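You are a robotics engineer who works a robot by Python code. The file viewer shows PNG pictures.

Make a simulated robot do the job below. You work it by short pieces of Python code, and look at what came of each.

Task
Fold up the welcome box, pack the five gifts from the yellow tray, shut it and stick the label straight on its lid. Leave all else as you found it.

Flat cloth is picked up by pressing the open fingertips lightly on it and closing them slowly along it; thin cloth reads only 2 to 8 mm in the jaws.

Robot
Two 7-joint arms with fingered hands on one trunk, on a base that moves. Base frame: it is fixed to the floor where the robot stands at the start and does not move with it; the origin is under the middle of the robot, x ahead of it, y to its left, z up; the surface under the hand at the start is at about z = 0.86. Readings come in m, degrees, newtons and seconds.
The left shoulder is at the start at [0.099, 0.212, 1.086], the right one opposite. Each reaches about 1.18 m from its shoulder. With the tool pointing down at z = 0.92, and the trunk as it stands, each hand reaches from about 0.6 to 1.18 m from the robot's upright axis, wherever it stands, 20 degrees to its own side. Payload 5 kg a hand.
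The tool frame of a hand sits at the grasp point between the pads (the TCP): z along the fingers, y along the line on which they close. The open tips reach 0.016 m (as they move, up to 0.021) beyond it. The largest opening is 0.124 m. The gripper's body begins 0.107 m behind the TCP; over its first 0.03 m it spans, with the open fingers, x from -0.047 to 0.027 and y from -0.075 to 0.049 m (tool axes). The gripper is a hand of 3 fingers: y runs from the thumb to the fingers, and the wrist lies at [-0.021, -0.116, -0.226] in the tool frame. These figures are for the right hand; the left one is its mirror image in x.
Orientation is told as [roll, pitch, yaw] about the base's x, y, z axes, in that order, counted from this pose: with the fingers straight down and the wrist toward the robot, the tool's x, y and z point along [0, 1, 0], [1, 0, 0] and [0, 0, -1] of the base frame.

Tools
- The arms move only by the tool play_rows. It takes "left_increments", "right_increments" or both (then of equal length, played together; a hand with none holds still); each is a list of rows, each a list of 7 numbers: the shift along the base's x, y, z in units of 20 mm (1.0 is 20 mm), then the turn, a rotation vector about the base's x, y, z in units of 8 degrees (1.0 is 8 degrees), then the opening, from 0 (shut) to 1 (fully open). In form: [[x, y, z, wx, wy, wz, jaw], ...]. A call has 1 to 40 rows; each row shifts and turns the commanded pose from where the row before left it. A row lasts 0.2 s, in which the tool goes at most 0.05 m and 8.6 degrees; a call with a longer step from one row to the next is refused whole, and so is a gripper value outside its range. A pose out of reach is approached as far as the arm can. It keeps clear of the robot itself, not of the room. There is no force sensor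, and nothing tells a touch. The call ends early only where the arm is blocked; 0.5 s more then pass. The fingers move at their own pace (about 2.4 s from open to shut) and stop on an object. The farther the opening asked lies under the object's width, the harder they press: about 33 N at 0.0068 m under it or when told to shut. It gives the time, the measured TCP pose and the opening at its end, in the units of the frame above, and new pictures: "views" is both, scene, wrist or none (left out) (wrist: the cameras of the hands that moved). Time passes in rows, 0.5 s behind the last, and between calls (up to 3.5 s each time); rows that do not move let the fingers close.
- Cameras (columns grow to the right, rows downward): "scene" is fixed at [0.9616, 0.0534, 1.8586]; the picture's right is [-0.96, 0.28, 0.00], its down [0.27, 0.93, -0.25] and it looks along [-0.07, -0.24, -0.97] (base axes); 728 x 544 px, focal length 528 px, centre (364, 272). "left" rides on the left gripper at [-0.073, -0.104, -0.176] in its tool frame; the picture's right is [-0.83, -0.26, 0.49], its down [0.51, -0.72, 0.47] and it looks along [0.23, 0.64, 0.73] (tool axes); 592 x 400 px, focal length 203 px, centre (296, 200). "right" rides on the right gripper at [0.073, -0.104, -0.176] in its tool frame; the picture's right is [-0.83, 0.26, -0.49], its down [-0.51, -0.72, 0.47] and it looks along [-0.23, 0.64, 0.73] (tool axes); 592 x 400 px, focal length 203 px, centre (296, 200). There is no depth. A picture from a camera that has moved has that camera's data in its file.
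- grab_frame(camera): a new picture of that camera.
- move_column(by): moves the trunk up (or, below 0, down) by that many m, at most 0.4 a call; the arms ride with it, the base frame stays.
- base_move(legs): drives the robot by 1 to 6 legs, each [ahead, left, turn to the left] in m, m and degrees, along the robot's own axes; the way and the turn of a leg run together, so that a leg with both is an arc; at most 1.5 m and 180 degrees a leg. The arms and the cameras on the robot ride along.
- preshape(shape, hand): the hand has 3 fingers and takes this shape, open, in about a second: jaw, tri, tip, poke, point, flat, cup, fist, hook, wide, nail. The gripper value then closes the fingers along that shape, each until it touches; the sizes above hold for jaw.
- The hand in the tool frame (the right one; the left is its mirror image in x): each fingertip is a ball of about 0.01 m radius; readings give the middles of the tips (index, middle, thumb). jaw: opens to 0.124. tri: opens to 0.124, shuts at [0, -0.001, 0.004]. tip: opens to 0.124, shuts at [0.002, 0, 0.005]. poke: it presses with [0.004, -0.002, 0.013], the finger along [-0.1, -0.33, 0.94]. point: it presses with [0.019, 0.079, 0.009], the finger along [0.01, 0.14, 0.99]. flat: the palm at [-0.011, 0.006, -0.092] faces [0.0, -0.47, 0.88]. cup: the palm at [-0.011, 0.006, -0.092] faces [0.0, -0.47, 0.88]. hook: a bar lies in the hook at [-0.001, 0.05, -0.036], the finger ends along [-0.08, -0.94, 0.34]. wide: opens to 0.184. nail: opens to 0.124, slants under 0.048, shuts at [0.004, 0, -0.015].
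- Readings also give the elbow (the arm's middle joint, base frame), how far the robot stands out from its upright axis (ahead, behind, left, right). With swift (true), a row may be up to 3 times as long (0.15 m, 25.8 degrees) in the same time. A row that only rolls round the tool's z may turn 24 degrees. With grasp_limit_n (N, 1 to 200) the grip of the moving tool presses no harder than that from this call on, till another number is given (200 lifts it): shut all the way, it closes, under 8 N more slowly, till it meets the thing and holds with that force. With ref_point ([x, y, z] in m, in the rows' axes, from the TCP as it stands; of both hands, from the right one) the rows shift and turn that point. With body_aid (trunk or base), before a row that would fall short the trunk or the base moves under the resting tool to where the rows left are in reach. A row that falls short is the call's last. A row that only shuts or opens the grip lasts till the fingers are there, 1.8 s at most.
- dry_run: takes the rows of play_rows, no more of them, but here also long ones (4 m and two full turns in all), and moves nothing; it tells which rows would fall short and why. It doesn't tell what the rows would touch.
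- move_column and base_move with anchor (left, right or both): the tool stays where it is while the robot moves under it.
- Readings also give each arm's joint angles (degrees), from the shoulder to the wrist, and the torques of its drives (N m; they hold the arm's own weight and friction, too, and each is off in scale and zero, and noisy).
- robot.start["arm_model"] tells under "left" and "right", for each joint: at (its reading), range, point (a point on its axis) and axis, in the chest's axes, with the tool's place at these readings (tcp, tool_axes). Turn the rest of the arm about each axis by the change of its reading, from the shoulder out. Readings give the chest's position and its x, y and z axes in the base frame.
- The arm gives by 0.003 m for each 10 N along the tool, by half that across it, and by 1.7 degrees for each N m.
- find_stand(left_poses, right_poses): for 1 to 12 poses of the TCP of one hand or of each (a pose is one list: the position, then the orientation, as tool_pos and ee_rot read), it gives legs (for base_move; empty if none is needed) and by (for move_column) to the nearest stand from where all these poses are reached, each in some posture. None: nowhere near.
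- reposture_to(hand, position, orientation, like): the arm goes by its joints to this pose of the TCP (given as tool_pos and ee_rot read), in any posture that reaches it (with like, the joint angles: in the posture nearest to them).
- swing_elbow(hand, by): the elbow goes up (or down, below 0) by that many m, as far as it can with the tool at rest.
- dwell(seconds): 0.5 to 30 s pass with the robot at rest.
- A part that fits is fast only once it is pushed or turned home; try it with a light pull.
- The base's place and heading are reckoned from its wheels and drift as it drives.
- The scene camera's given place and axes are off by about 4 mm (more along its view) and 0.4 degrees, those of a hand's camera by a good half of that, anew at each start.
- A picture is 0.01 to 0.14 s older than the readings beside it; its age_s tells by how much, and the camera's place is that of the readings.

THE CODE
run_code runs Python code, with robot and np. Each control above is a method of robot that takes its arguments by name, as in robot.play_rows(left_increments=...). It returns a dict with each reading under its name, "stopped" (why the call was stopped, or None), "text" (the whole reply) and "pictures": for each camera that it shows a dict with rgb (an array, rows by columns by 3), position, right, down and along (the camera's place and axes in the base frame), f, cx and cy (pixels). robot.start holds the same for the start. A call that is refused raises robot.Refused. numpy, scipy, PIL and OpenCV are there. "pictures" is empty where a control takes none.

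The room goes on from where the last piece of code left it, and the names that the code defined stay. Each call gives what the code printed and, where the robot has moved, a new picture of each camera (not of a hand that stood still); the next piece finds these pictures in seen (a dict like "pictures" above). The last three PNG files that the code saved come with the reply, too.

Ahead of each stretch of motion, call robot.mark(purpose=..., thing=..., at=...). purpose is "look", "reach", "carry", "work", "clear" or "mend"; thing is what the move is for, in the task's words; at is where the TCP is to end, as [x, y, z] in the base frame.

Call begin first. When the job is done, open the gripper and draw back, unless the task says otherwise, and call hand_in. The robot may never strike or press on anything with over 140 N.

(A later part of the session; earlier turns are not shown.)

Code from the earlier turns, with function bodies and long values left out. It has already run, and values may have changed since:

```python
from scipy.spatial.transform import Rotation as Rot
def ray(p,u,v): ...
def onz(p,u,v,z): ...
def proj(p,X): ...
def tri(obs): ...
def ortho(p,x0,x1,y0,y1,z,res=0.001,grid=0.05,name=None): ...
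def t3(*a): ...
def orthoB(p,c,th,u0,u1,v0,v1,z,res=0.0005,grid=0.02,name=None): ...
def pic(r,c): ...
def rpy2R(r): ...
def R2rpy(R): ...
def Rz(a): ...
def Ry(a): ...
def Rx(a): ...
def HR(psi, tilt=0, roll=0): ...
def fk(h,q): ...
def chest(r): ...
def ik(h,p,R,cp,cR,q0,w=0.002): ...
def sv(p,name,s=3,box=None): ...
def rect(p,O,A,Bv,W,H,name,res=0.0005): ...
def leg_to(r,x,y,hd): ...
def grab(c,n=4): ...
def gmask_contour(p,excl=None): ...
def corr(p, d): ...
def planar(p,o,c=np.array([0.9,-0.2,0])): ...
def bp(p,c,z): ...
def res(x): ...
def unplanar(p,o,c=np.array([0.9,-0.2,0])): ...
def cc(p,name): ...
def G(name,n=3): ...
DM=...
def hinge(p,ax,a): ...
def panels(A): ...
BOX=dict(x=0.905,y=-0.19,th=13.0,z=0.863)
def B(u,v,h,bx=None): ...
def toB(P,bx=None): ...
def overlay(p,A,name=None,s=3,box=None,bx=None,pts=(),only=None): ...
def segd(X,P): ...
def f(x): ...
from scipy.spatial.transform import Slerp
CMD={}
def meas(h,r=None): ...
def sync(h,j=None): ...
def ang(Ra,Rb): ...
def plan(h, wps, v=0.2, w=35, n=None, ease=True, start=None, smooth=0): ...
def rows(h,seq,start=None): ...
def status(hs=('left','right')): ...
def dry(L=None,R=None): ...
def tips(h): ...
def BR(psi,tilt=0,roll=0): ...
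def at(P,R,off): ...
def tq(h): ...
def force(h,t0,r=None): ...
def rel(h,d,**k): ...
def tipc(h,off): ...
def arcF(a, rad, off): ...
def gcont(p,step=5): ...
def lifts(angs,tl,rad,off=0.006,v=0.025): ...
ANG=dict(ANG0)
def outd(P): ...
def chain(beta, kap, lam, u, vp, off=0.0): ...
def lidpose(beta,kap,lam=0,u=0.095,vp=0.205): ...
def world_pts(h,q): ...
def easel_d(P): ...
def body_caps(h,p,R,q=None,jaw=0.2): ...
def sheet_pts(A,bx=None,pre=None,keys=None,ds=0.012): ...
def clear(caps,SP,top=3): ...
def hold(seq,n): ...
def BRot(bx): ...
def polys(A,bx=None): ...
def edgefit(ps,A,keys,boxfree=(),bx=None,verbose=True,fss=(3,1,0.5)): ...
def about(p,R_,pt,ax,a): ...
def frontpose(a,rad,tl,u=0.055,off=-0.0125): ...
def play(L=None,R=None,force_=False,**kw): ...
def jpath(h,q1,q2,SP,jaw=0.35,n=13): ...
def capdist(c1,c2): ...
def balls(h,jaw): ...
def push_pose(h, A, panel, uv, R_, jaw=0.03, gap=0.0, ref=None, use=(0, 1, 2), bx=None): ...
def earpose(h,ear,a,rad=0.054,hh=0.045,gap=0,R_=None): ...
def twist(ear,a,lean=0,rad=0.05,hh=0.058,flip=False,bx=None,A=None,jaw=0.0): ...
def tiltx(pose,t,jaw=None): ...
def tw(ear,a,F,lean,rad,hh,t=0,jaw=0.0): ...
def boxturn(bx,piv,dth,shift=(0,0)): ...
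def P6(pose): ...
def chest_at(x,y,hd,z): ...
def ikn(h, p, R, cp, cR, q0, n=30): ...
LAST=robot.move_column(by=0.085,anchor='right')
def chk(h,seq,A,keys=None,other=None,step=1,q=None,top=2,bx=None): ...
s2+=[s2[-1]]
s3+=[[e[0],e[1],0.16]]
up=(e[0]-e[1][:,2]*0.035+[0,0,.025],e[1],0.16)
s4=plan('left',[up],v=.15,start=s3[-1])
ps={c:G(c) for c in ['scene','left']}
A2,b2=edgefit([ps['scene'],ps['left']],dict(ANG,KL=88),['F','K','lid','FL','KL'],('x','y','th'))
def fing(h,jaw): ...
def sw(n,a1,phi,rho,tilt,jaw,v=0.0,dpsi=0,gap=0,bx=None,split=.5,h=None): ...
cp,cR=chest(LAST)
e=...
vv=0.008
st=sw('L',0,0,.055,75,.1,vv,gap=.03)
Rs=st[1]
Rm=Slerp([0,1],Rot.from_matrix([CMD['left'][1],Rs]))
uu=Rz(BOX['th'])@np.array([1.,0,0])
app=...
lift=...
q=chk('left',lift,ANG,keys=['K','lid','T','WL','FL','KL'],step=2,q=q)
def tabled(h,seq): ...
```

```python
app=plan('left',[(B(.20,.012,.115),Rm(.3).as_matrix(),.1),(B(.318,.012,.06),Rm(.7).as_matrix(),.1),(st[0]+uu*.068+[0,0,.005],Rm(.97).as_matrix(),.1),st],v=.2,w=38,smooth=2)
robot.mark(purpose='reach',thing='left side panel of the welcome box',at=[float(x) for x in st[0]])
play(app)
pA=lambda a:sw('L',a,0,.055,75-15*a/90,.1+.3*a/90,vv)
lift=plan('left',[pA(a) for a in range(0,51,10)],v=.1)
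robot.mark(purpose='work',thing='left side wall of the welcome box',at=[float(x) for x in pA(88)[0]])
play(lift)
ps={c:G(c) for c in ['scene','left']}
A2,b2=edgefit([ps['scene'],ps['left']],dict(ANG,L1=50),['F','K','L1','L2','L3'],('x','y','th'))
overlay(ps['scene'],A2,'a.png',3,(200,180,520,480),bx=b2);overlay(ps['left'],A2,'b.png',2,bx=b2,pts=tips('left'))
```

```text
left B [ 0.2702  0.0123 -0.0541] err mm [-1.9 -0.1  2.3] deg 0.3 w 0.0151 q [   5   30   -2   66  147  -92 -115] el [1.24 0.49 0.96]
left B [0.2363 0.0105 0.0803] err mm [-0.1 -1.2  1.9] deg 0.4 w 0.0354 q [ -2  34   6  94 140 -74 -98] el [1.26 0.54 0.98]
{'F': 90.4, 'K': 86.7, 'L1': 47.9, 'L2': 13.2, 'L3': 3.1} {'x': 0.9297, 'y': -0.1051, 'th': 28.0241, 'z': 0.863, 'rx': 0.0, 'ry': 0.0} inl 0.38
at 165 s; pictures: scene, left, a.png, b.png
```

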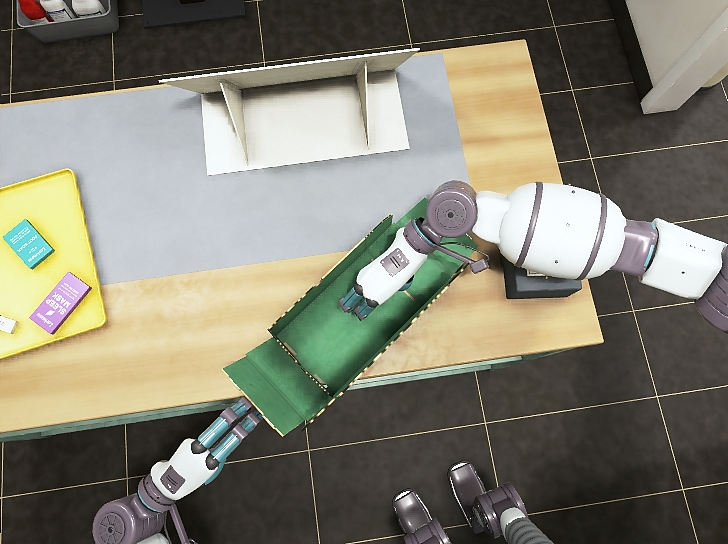

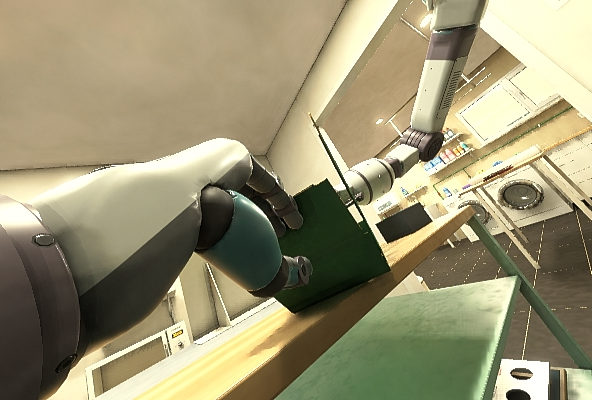

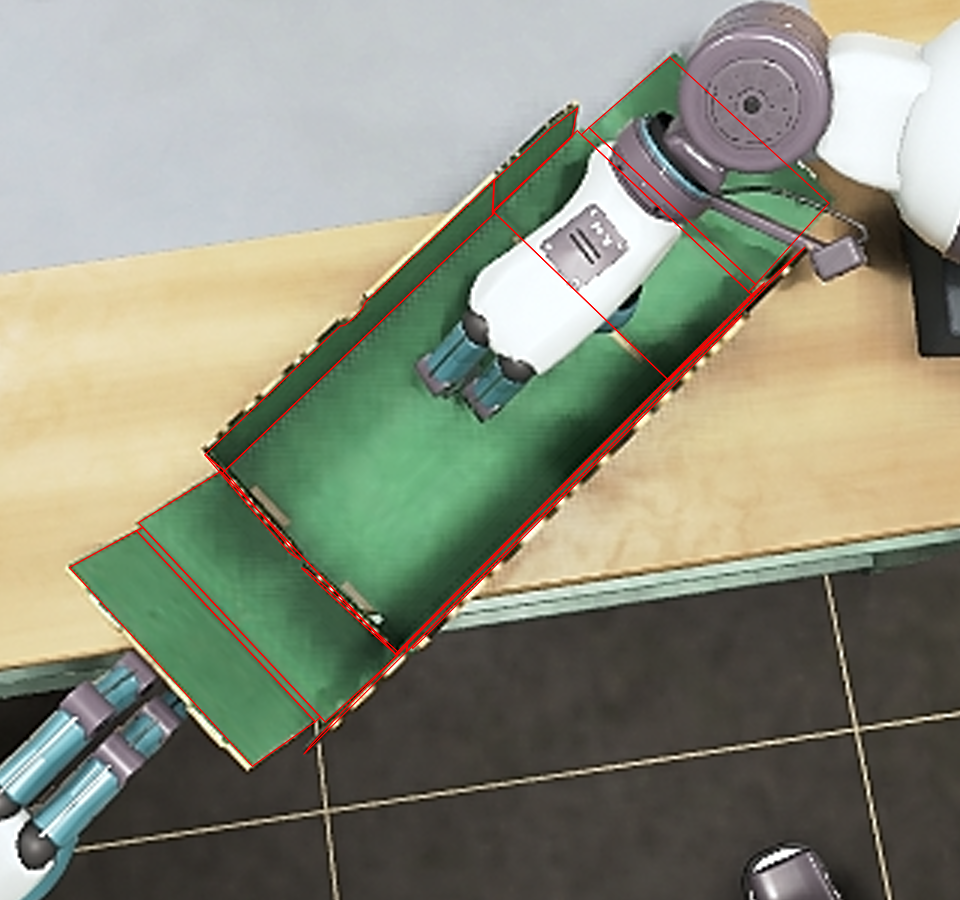

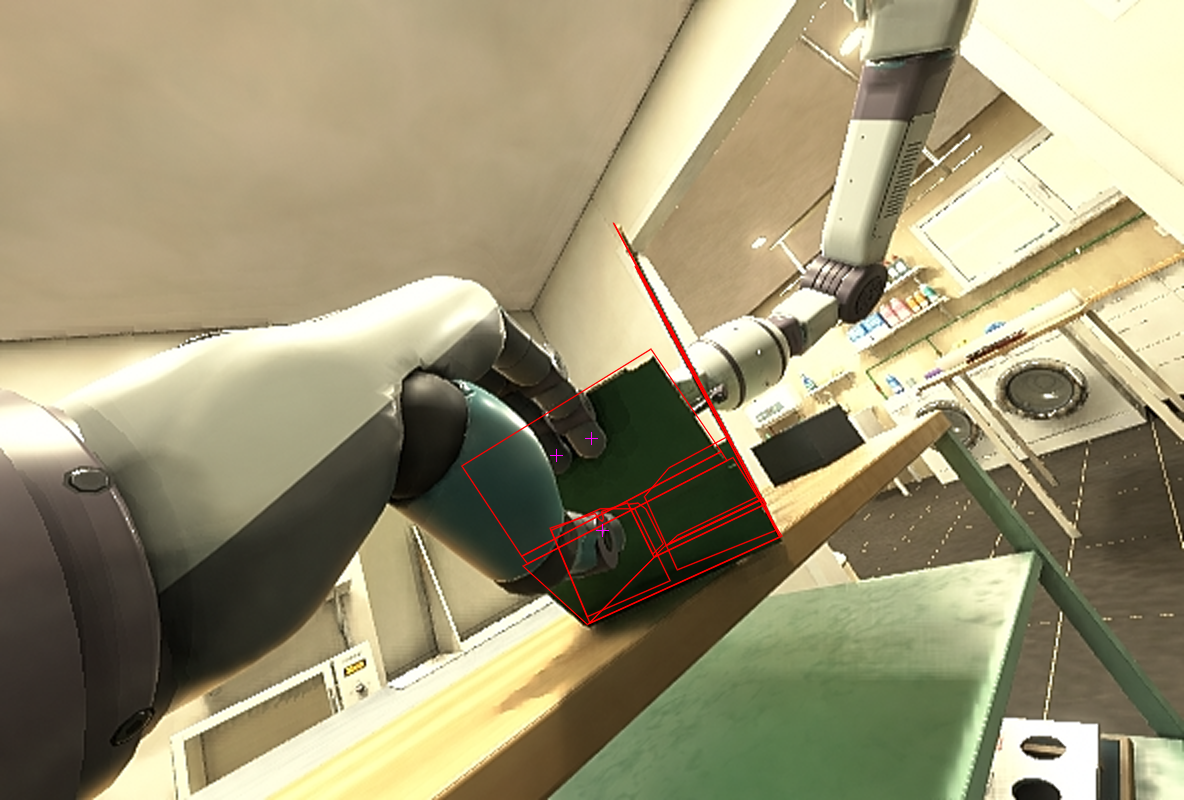

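```python
def swC(n,phi,rho,hth,v=0.0,ut=0.1365,bx=None,split=.5,a1=90,h=None):
    # fingers on the inner panel, thumb ball at (ut,hth) behind the outer wall
    bx=bx or BOX;s=1 if n=='L' else -1
    A=dict(ANG,**{n+'1':a1,n+'2':phi*split,n+'3':phi*(1-split)});T=panels(A)[n+'3'][0]
    P=(T@np.array([s*(DM['a']+DM['ho']+DM['st']+rho),v,-0.0125,1]))[:3]
    du=ut-s*P[0];dh=P[2]-hth;d=np.hypot(du,dh);jaw=(d-0.020)/0.124;tilt=np.degrees(np.arctan2(dh+.0015,du))
    return sw(n,a1,phi,rho,tilt,jaw,v,bx=bx,split=split,h=h)
BOX.update(x=0.9288,y=-0.1057,th=28.0)
pB=lambda f:sw('L',90,f,.055-.005*f/90,60-20*f/60,.4+.08*f/60,vv)
wp=[pA(a) for a in (60,70,80)]+[pB(f) for f in (0,15,30,45,60)]+[swC('L',75,.051,.058,vv),swC('L',90,.05,.052,vv)]
for w_ in wp:
    print(toB(w_[0]),round(w_[2],2),R2rpy(w_[1]).round(),toB(w_[0]+w_[1]@balls('left',w_[2])[2][0]))
seq=plan('left',wp,v=.08,w=25)
q=chk('left',seq,ANG,keys=['K','lid','T','WL','F'],step=3)
print(dry(seq))
```

```text
[0.2195 0.0115 0.0929] 0.3 [  -0.  -65. -152.] [0.2286 0.0115 0.0651]
[0.1996 0.0115 0.104 ] 0.33 [   0.  -63. -152.] [0.2105 0.0115 0.0746]
[0.1781 0.0115 0.1112] 0.37 [   0.  -62. -152.] [0.1908 0.0115 0.0803]
[0.1555 0.0115 0.1143] 0.4 [   0.  -60. -152.] [0.1701 0.0115 0.082 ]
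[0.1431 0.0115 0.1158] 0.42 [   0.  -55. -152.] [0.1612 0.0115 0.0838]
[0.1313 0.0115 0.1137] 0.44 [   0.  -50. -152.] [0.1529 0.0115 0.0825]
[0.121  0.0115 0.1086] 0.46 [   0.  -45. -152.] [0.1461 0.0115 0.0785]
[0.1128 0.0115 0.1008] 0.48 [   0.  -40. -152.] [0.1414 0.0115 0.0723]
[0.1063 0.0115 0.0879] 0.51 [   0.  -40. -152.] [0.1367 0.0115 0.0583]
[0.1035 0.0115 0.0784] 0.51 [   0.  -34. -152.] [0.1366 0.0115 0.0522]
0 [0.234 0.011 0.081] [ -2  35   5  94 140 -74 -98] 0.0 [(0.082, 'idx1', 'WL'), (0.101, 'mid1', 'WL')] (0.253, 'idx1', 'idx1') low 0.009 eas 0.54
3 [0.198 0.011 0.105] [ -1  36   3 100 137 -67 -93] 0.0 [(0.06, 'idx1', 'WL'), (0.083, 'mid1', 'WL')] (0.223, 'idx1', 'idx1') low 0.036 eas 0.51
6 [0.153 0.012 0.115] [  2  37  -1 104 131 -61 -88] 0.0 [(0.056, 'idx1', 'WL'), (0.057, 'hand', 'WL')] (0.178, 'idx1', 'hand') low 0.052 eas 0.48
9 [0.12  0.012 0.107] [  7  44 -10 110 117 -51 -74] 0.0 [(0.049, 'hand', 'WL'), (0.055, 'idx1', 'lid')] (0.126, 'mid1', 'hand') low 0.084 eas 0.45
12 [0.104 0.011 0.08 ] [ 12  47 -18 111 106 -48 -65] 0.0 [(0.048, 'hand', 'WL'), (0.053, 'hand', 'lid')] (0.09, 'mid1', 'hand') low 0.066 eas 0.44
13 [0.104 0.011 0.078] [ 12  48 -19 112 104 -48 -63] 0.0 [(0.048, 'hand', 'WL'), (0.052, 'hand', 'lid')] (0.088, 'mid1', 'hand') low 0.065 eas 0.43
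every row is in reach
left fingertips at the last pose, as now bent (base frame): [[0.988, -0.051, 0.953], [0.997, -0.074, 0.955], [1.032, -0.038, 0.926]]
at 165 s; pictures: scene
```

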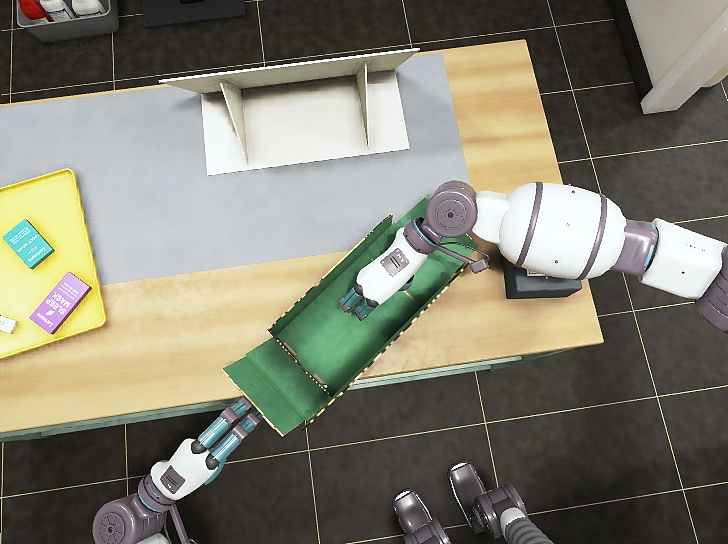

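```python
seq=plan('left',wp[:8],v=.08,w=25)
robot.mark(purpose='work',thing='left side wall of the welcome box',at=[float(x) for x in seq[-1][0]])
t0=tq('left')
play(seq)
ps={c:G(c) for c in ['scene','left']}
A2,b2=edgefit([ps['scene'],ps['left']],dict(ANG,L1=90,L2=30,L3=30,FL=90,KL=90),['F','K','L1','L2','L3'],('x','y','th'))
overlay(ps['scene'],A2,'a.png',3,(200,180,520,480),bx=b2);overlay(ps['left'],A2,'b.png',2,bx=b2,pts=tips('left'))
```

```text
left B [0.1111 0.0116 0.1039] err mm [-1.5 -0.7  3.1] deg 0.3 w 0.0601 q [  9  47 -15 111 113 -48 -70] el [1.34 0.48 1.05]
{'F': 90.9, 'K': 86.6, 'L1': 88.0, 'L2': 26.2, 'L3': 31.3} {'x': 0.927, 'y': -0.107, 'th': 27.9174, 'z': 0.863, 'rx': 0.0, 'ry': 0.0} inl 0.36
at 168 s; pictures: scene, left, a.png, b.png
```

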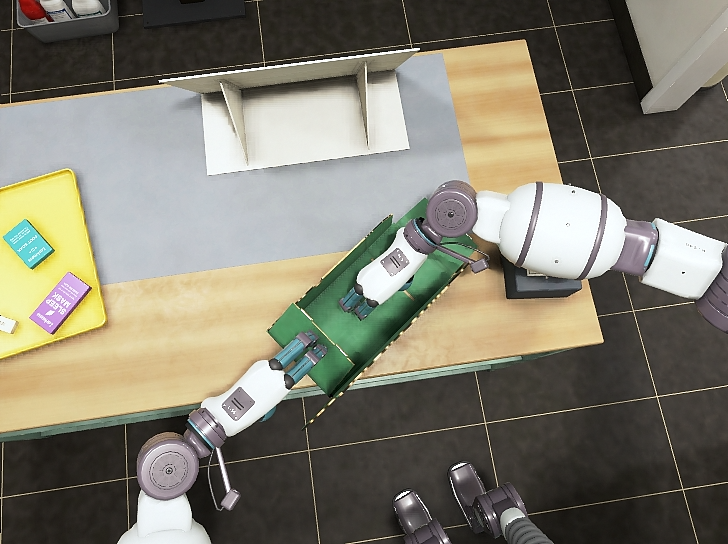

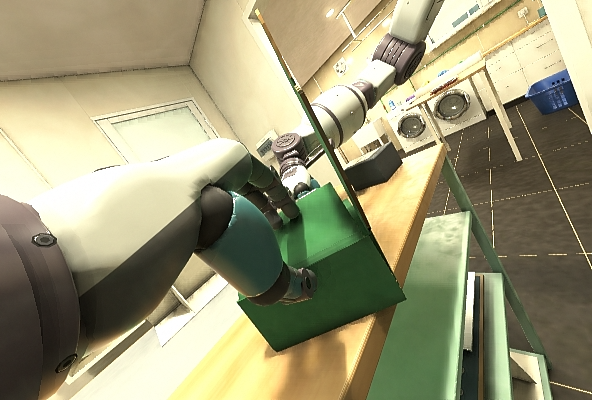

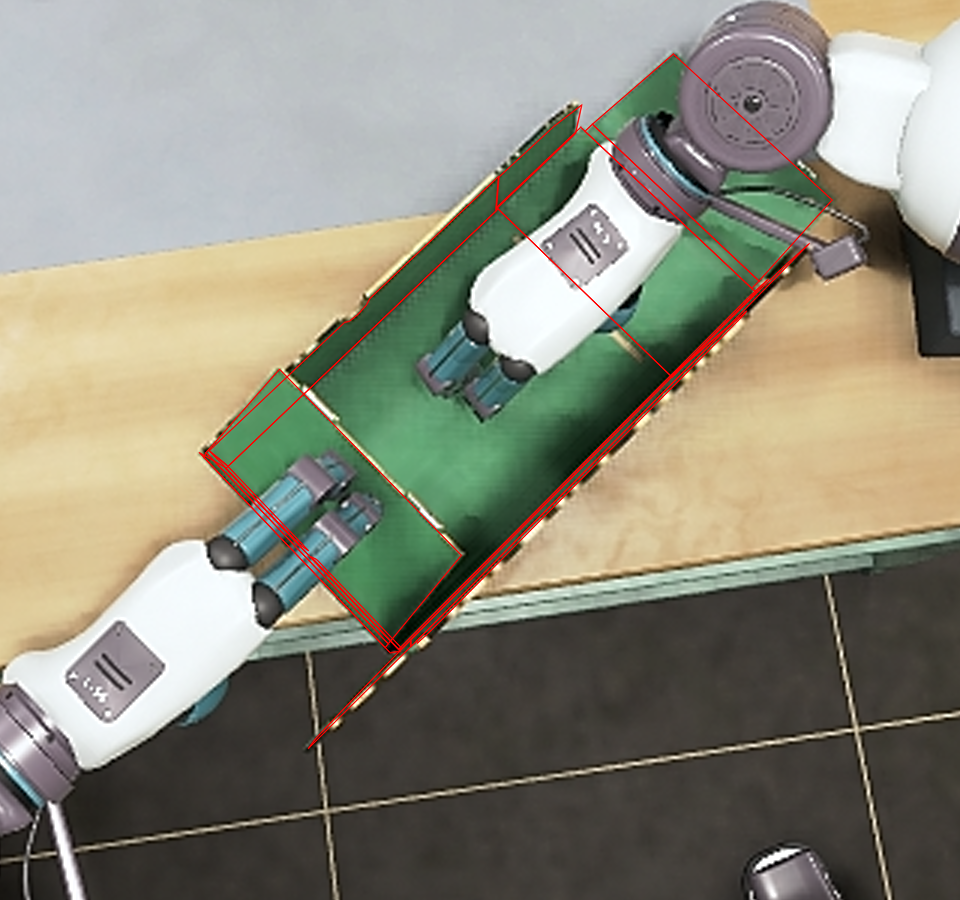

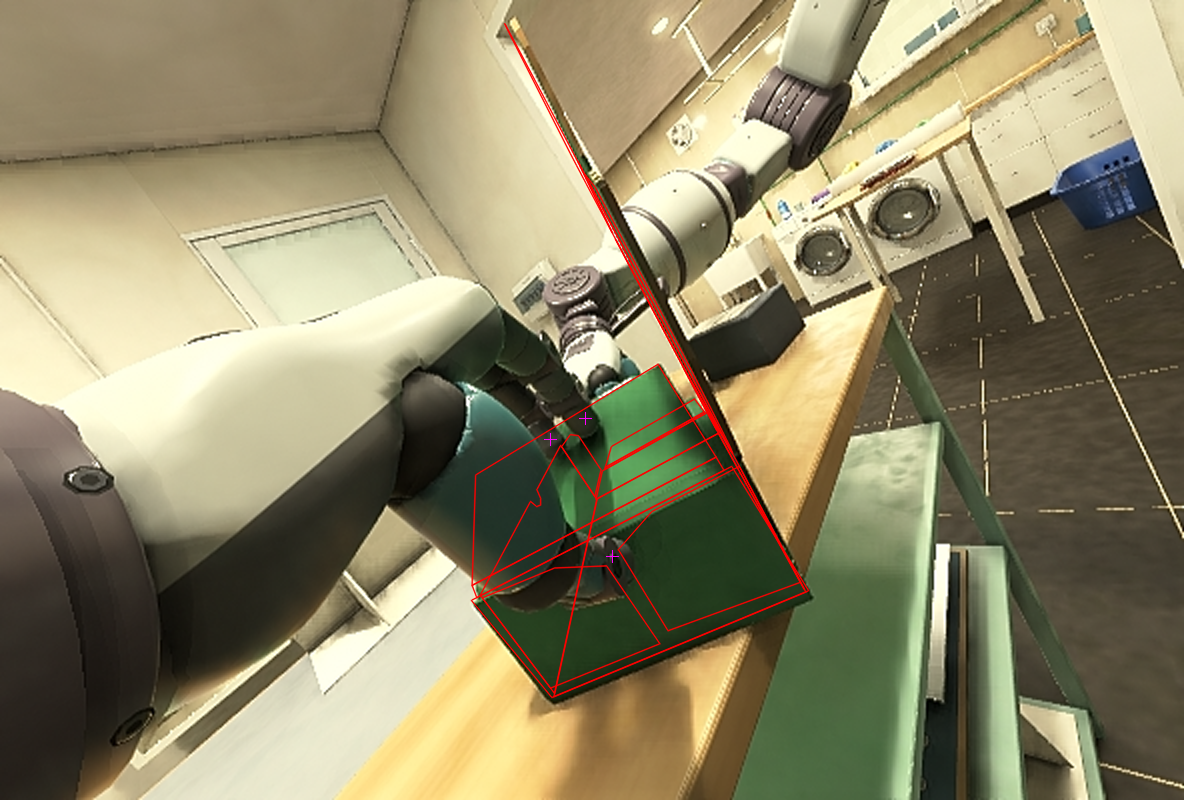

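```python
BOX.update(x=0.9276,y=-0.1066,th=27.95)
wp=[swC('L',f,r,hh,vv,ut=.137) for f,r,hh in [(75,.051,.058),(90,.05,.052),(105,.05,.048),(120,.05,.045),(135,.05,.041),(150,.05,.037)]]
for w_ in wp: print(toB(w_[0]),round(w_[2],2),R2rpy(w_[1]).round())
seq=plan('left',wp,v=.05,w=20)
q=chk('left',seq,ANG,keys=['K','lid','T','WL','F'],step=3)
robot.mark(purpose='work',thing='left side wall of the welcome box',at=[float(x) for x in seq[-1][0]])
play(seq)
ps={c:G(c) for c in ['scene','left']}
A2,b2=edgefit([ps['scene'],ps['left']],dict(ANG,L1=90,L2=75,L3=75,FL=90,KL=90),['F','K','L1','L2','L3'],('x','y','th'))
overlay(ps['scene'],A2,'a.png',3,(200,180,520,480),bx=b2);overlay(ps['left'],A2,'b.png',2,bx=b2,pts=tips('left'))
print(toB(tips('left')[0]),toB(tips('left')[1]),toB(tips('left')[2]))
```

```text
[0.1065 0.0115 0.0879] 0.52 [   0.  -39. -152.]
[0.1038 0.0115 0.0784] 0.51 [   0.  -33. -152.]
[0.1022 0.0115 0.0695] 0.49 [   0.  -27. -152.]
[0.1024 0.0115 0.0611] 0.44 [   0.  -20. -152.]
[0.1045 0.0115 0.0526] 0.39 [   0.  -14. -152.]
[0.1081 0.0115 0.0449] 0.31 [   0.   -9. -152.]
0 [0.113 0.012 0.099] [  9  47 -15 111 113 -48 -70] 0.0 [(0.048, 'hand', 'WL'), (0.054, 'idx1', 'lid')] (0.11, 'mid1', 'hand') low 0.079 eas 0.44
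3 [0.104 0.011 0.08 ] [ 13  48 -19 111 106 -47 -65] 0.0 [(0.048, 'hand', 'WL'), (0.053, 'hand', 'lid')] (0.088, 'mid1', 'hand') low 0.066 eas 0.43
6 [0.102 0.012 0.065] [ 19  51 -26 113  92 -49 -50] 0.0 [(0.047, 'hand', 'WL'), (0.048, 'hand', 'lid')] (0.071, 'idx1', 'idx1') low 0.066 eas 0.43
9 [0.106 0.011 0.05 ] [ 25  51 -32 114  80 -56 -39] 0.0 [(0.042, 'cam', 'WL'), (0.046, 'hand', 'lid')] (0.062, 'idx1', 'idx1') low 0.064 eas 0.43
11 [0.108 0.012 0.045] [ 26  50 -34 115  77 -58 -36] 0.0 [(0.036, 'cam', 'WL'), (0.046, 'hand', 'WL')] (0.063, 'idx1', 'idx1') low 0.063 eas 0.43
left B [0.1059 0.0112 0.0466] err mm [-1.8 -1.3  1.7] deg 0.2 w 0.0412 q [ 28  51 -35 115  77 -57 -35] el [1.38 0.39 1.09]
{'F': 90.9, 'K': 86.4, 'L1': 90.3, 'L2': 79.9, 'L3': 71.5} {'x': 0.9289, 'y': -0.1062, 'th': 27.6199, 'z': 0.863, 'rx': 0.0, 'ry': 0.0} inl 0.37
[0.076  0.0188 0.0456] [ 0.0732 -0.0048  0.0469] [0.1315 0.0112 0.0395]
at 171 s; pictures: scene, left, a.png, b.png
```

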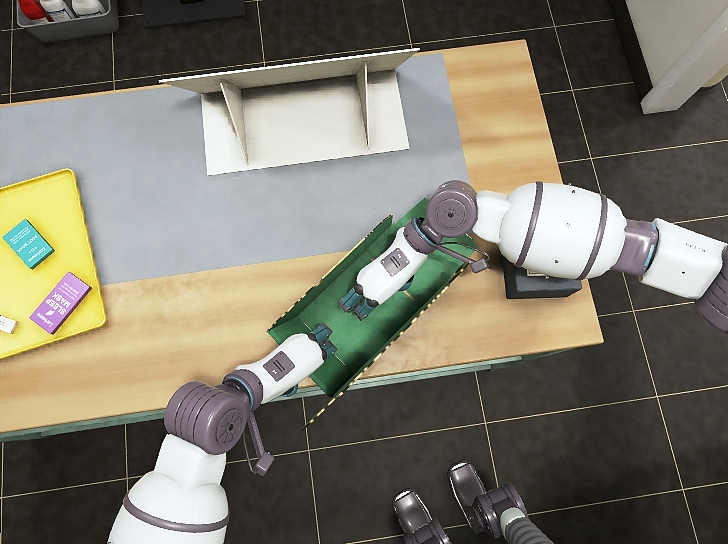

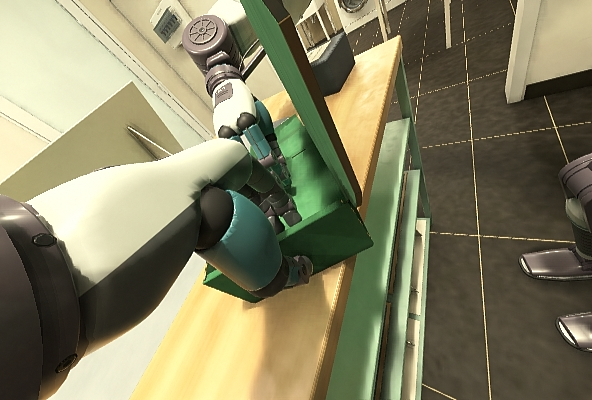

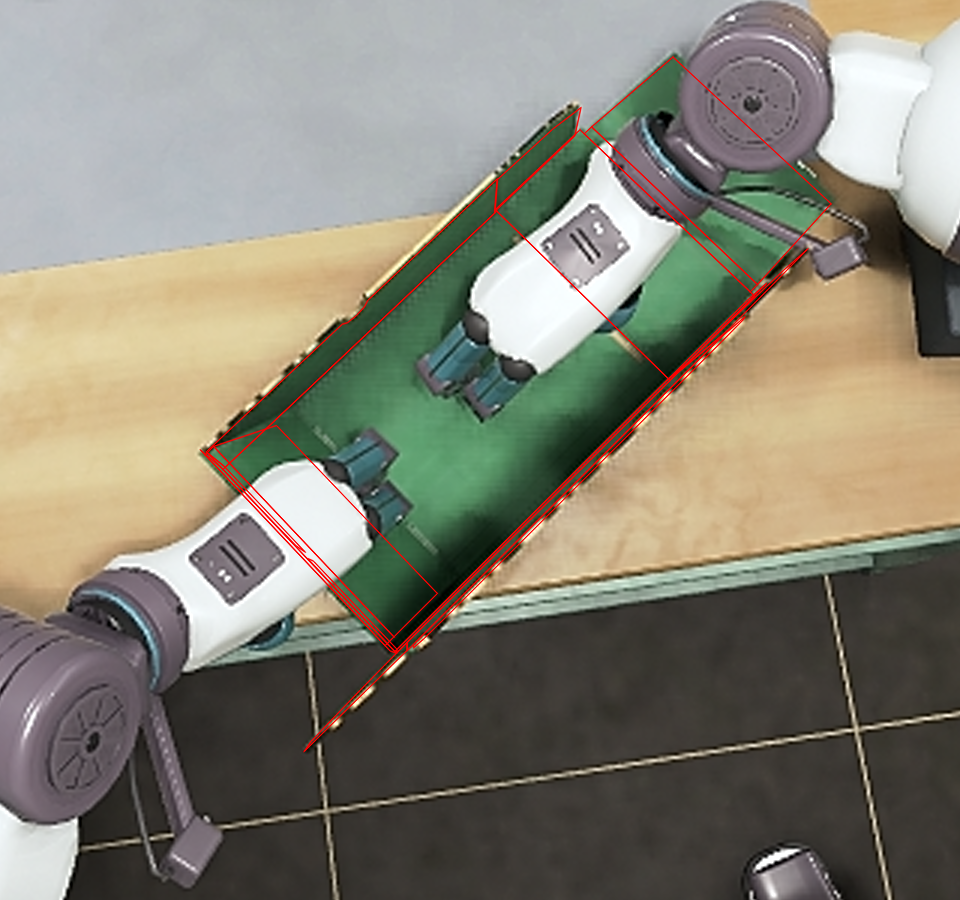

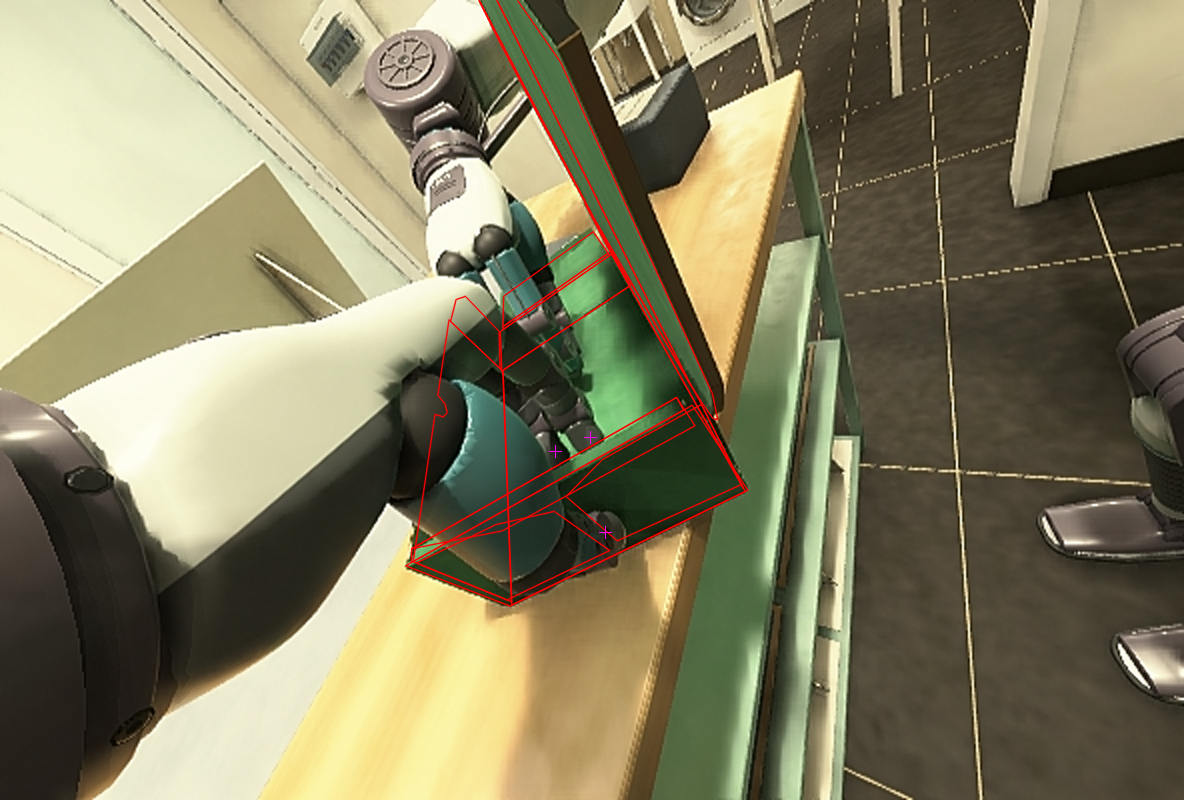

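```python
w1=swC('L',165,.052,.033,vv,ut=.137)
w2=(B(.1182,.0115,.033),BR(180,0),0.08)
seq=plan('left',[w1,w2],v=.03,w=12);seq+=[[w2[0],w2[1],0.0]]*2
robot.mark(purpose='work',thing='tabs of the left side wall',at=[float(x) for x in w2[0]])
play(seq,grasp_limit_n=22)
ps={c:G(c) for c in ['scene','left','right']}
A=dict(ANG,L1=90,L2=90,L3=90,FL=90,KL=90)
overlay(ps['scene'],None,'a.png',5,(250,270,420,420));overlay(ps['left'],None,'b.png',4,(180,120,420,330));overlay(ps['right'],None,'c.png',2)
print([toB(x) for x in tips('left')])
```

```text
left B [0.1143 0.0103 0.041 ] err mm [-2.9 -2.9  8. ] deg 0.8 w 0.026 q [ 31  50 -39 115  72 -64 -30] el [1.37 0.37 1.09]
[array([0.0946, 0.0193, 0.0369]), array([ 0.092 , -0.0042,  0.038 ]), array([0.1311, 0.0106, 0.0392])]
at 174 s; pictures: scene, left, a.png, b.png, c.png
```

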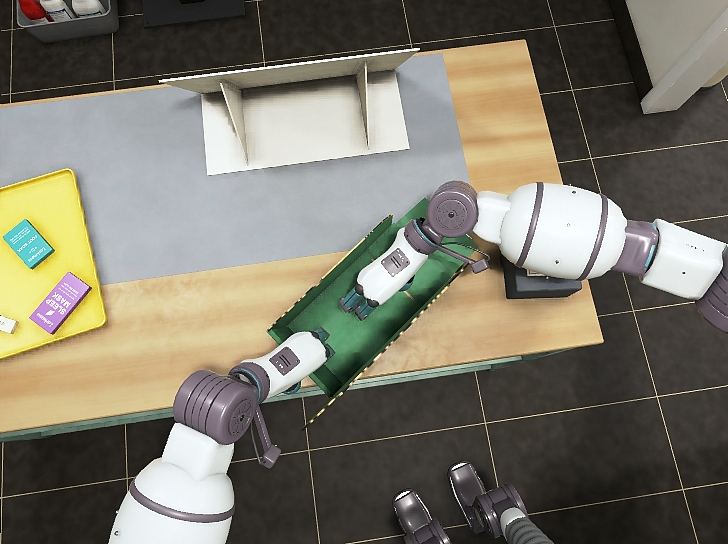

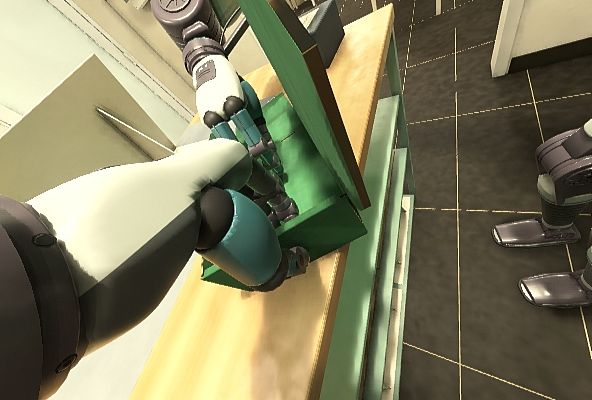

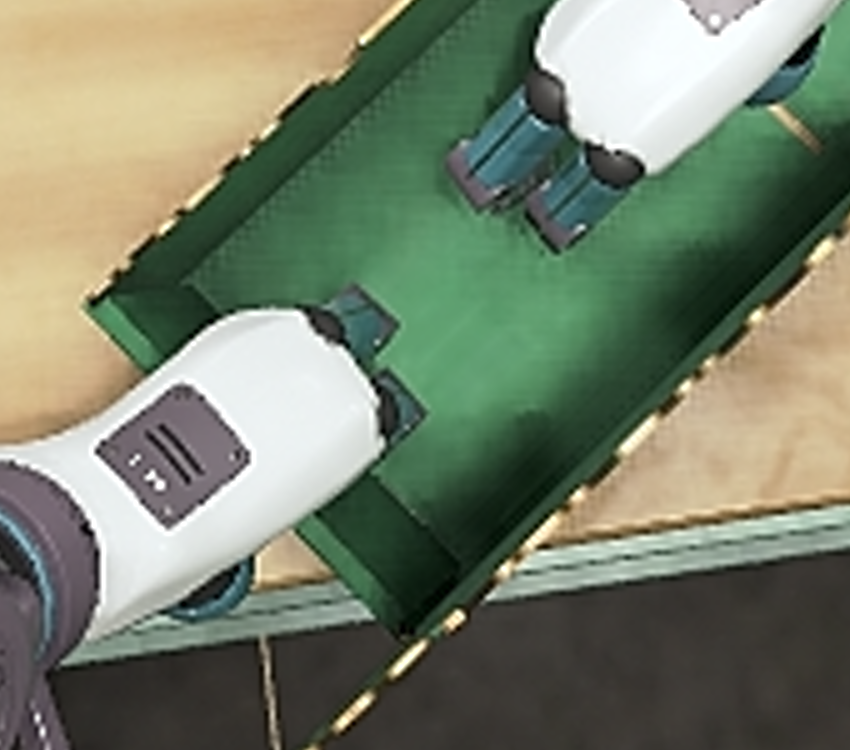

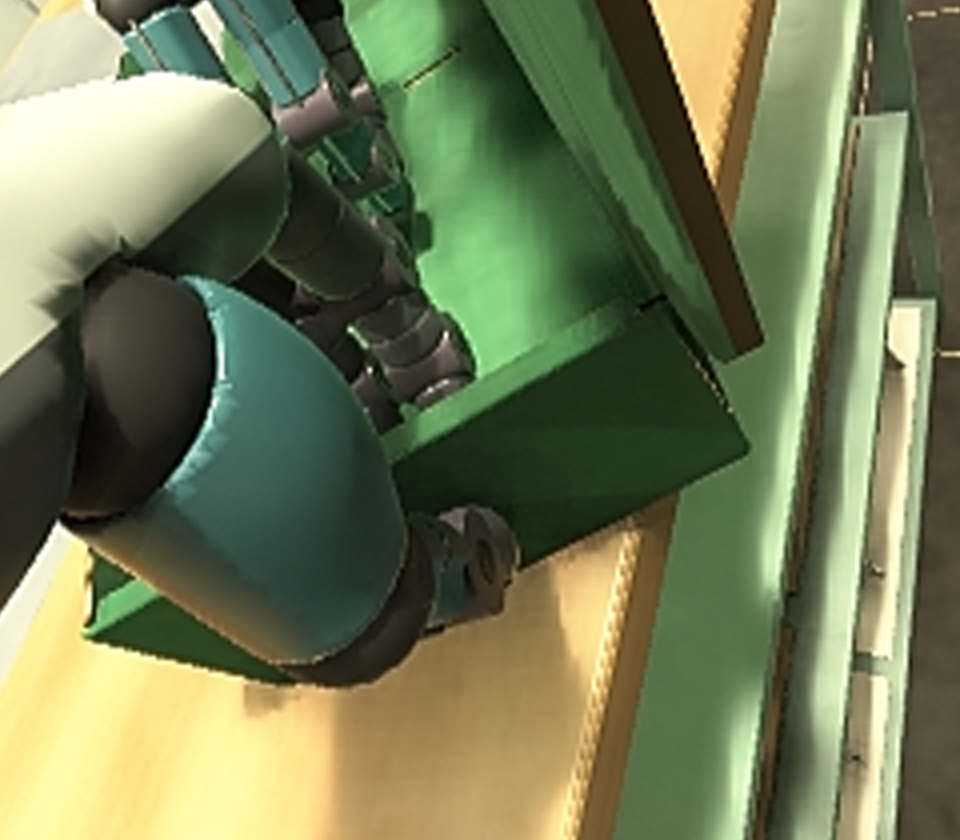

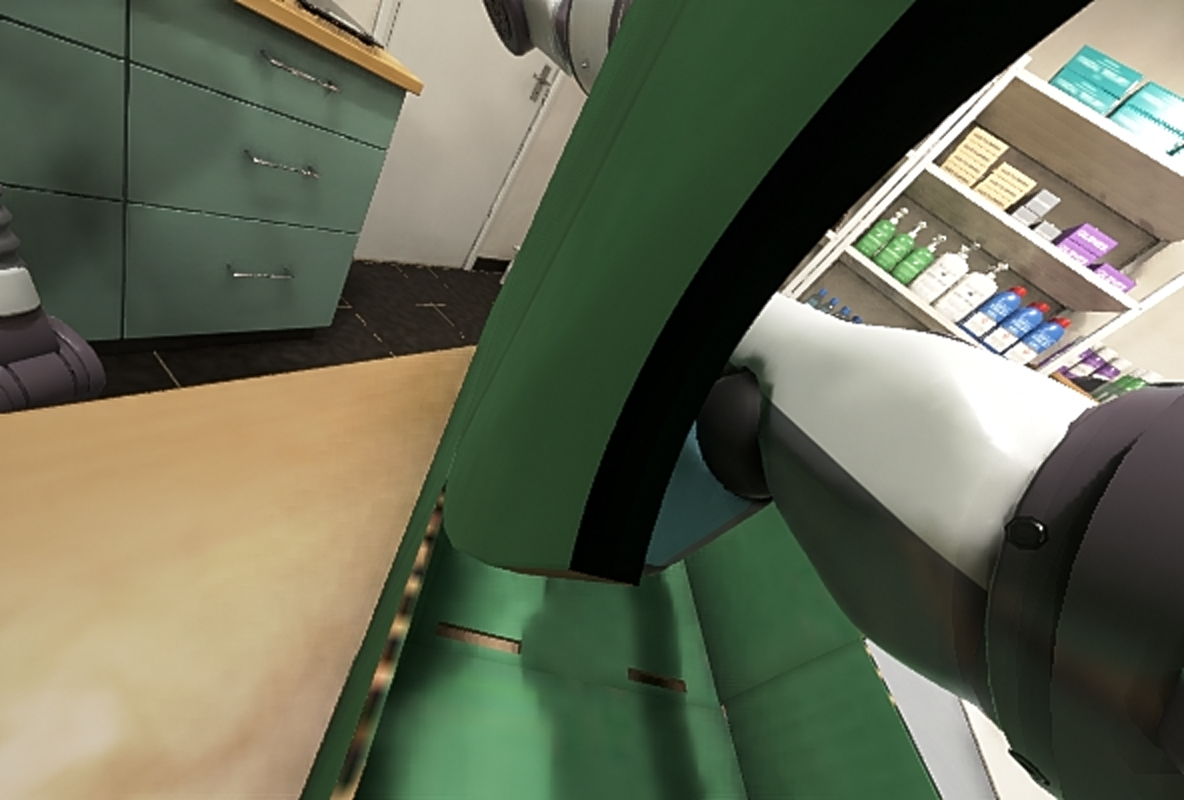

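```python
print(force('left',t0))
seq=plan('left',[(CMD['left'][0]+[0,0,.008]-uu*0.001,None,0)],v=.02);seq+=[seq[-1]]*2
play(seq,grasp_limit_n=35)
ps={c:G(c) for c in ['scene','left']}
overlay(ps['scene'],None,'a.png',5,(250,270,420,420));overlay(ps['left'],None,'b.png',4,(180,120,420,330))
print([toB(x) for x in tips('left')],force('left',t0))
```

```text
[ 0.4486 17.8469 16.9702]
left B [0.1164 0.0103 0.0427] err mm [-0.1 -1.4  1.7] deg 0.3 w 0.0225 q [ 32  51 -39 115  72 -64 -29] el [1.37 0.37 1.09]
[array([0.0976, 0.0178, 0.0405]), array([ 0.0971, -0.0058,  0.0402]), array([0.1321, 0.0117, 0.0409])] [ 4.5459 21.4925  0.926 ]
at 175 s; pictures: scene, left, a.png, b.png
```

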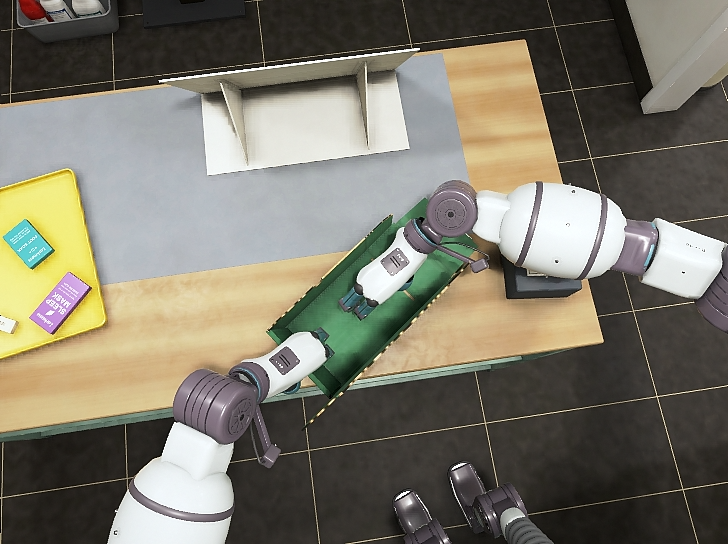

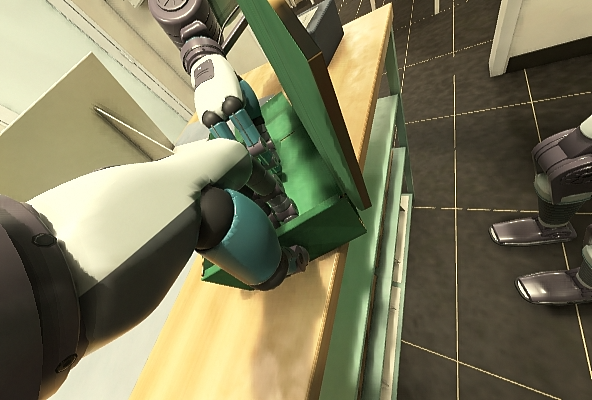

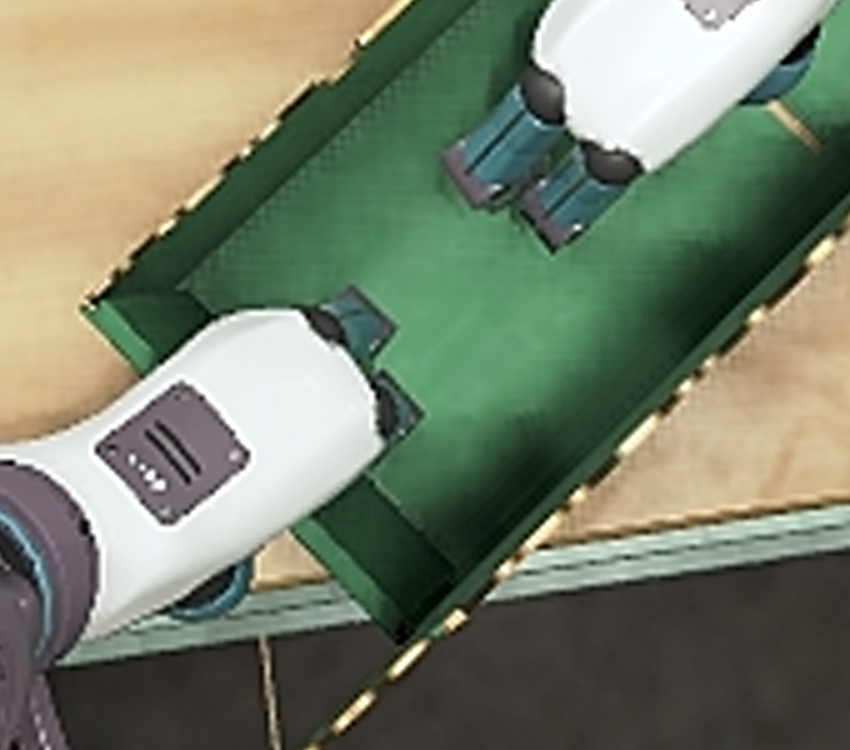

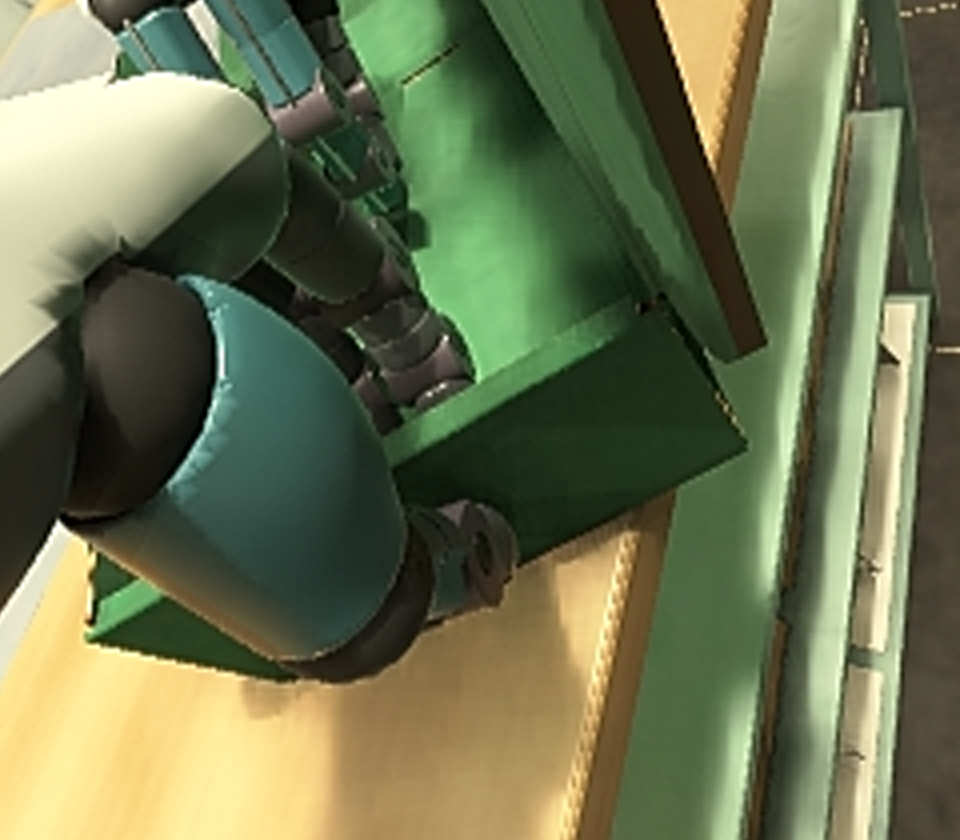

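```python
psc=G('scene',6);pl=G('left',6)
A2,b2=edgefit([psc,pl],dict(ANG,L1=90,L2=85,L3=82,FL=90,KL=90),['F','K','L1','lid'],('x','y','th'))
def gam(p,g=0.6): return dict(p,rgb=(255*(p['rgb']/255.)**g).astype(np.uint8))
overlay(gam(psc),A2,'a.png',9,(260,300,360,410),bx=b2,only=['L1','L2','L3','F','K'])
overlay(gam(pl),A2,'b.png',7,(250,170,390,290),bx=b2,only=['L1','L2','L3','F','K'])
overlay(gam(pl),None,'c.png',7,(250,170,390,290))
```

```text
{'F': 91.0, 'K': 85.9, 'L1': 90.3, 'lid': 0.7} {'x': 0.9296, 'y': -0.1058, 'th': 27.6757, 'z': 0.863, 'rx': 0.0, 'ry': 0.0} inl 0.36
at 175 s; pictures: a.png, b.png, c.png
```

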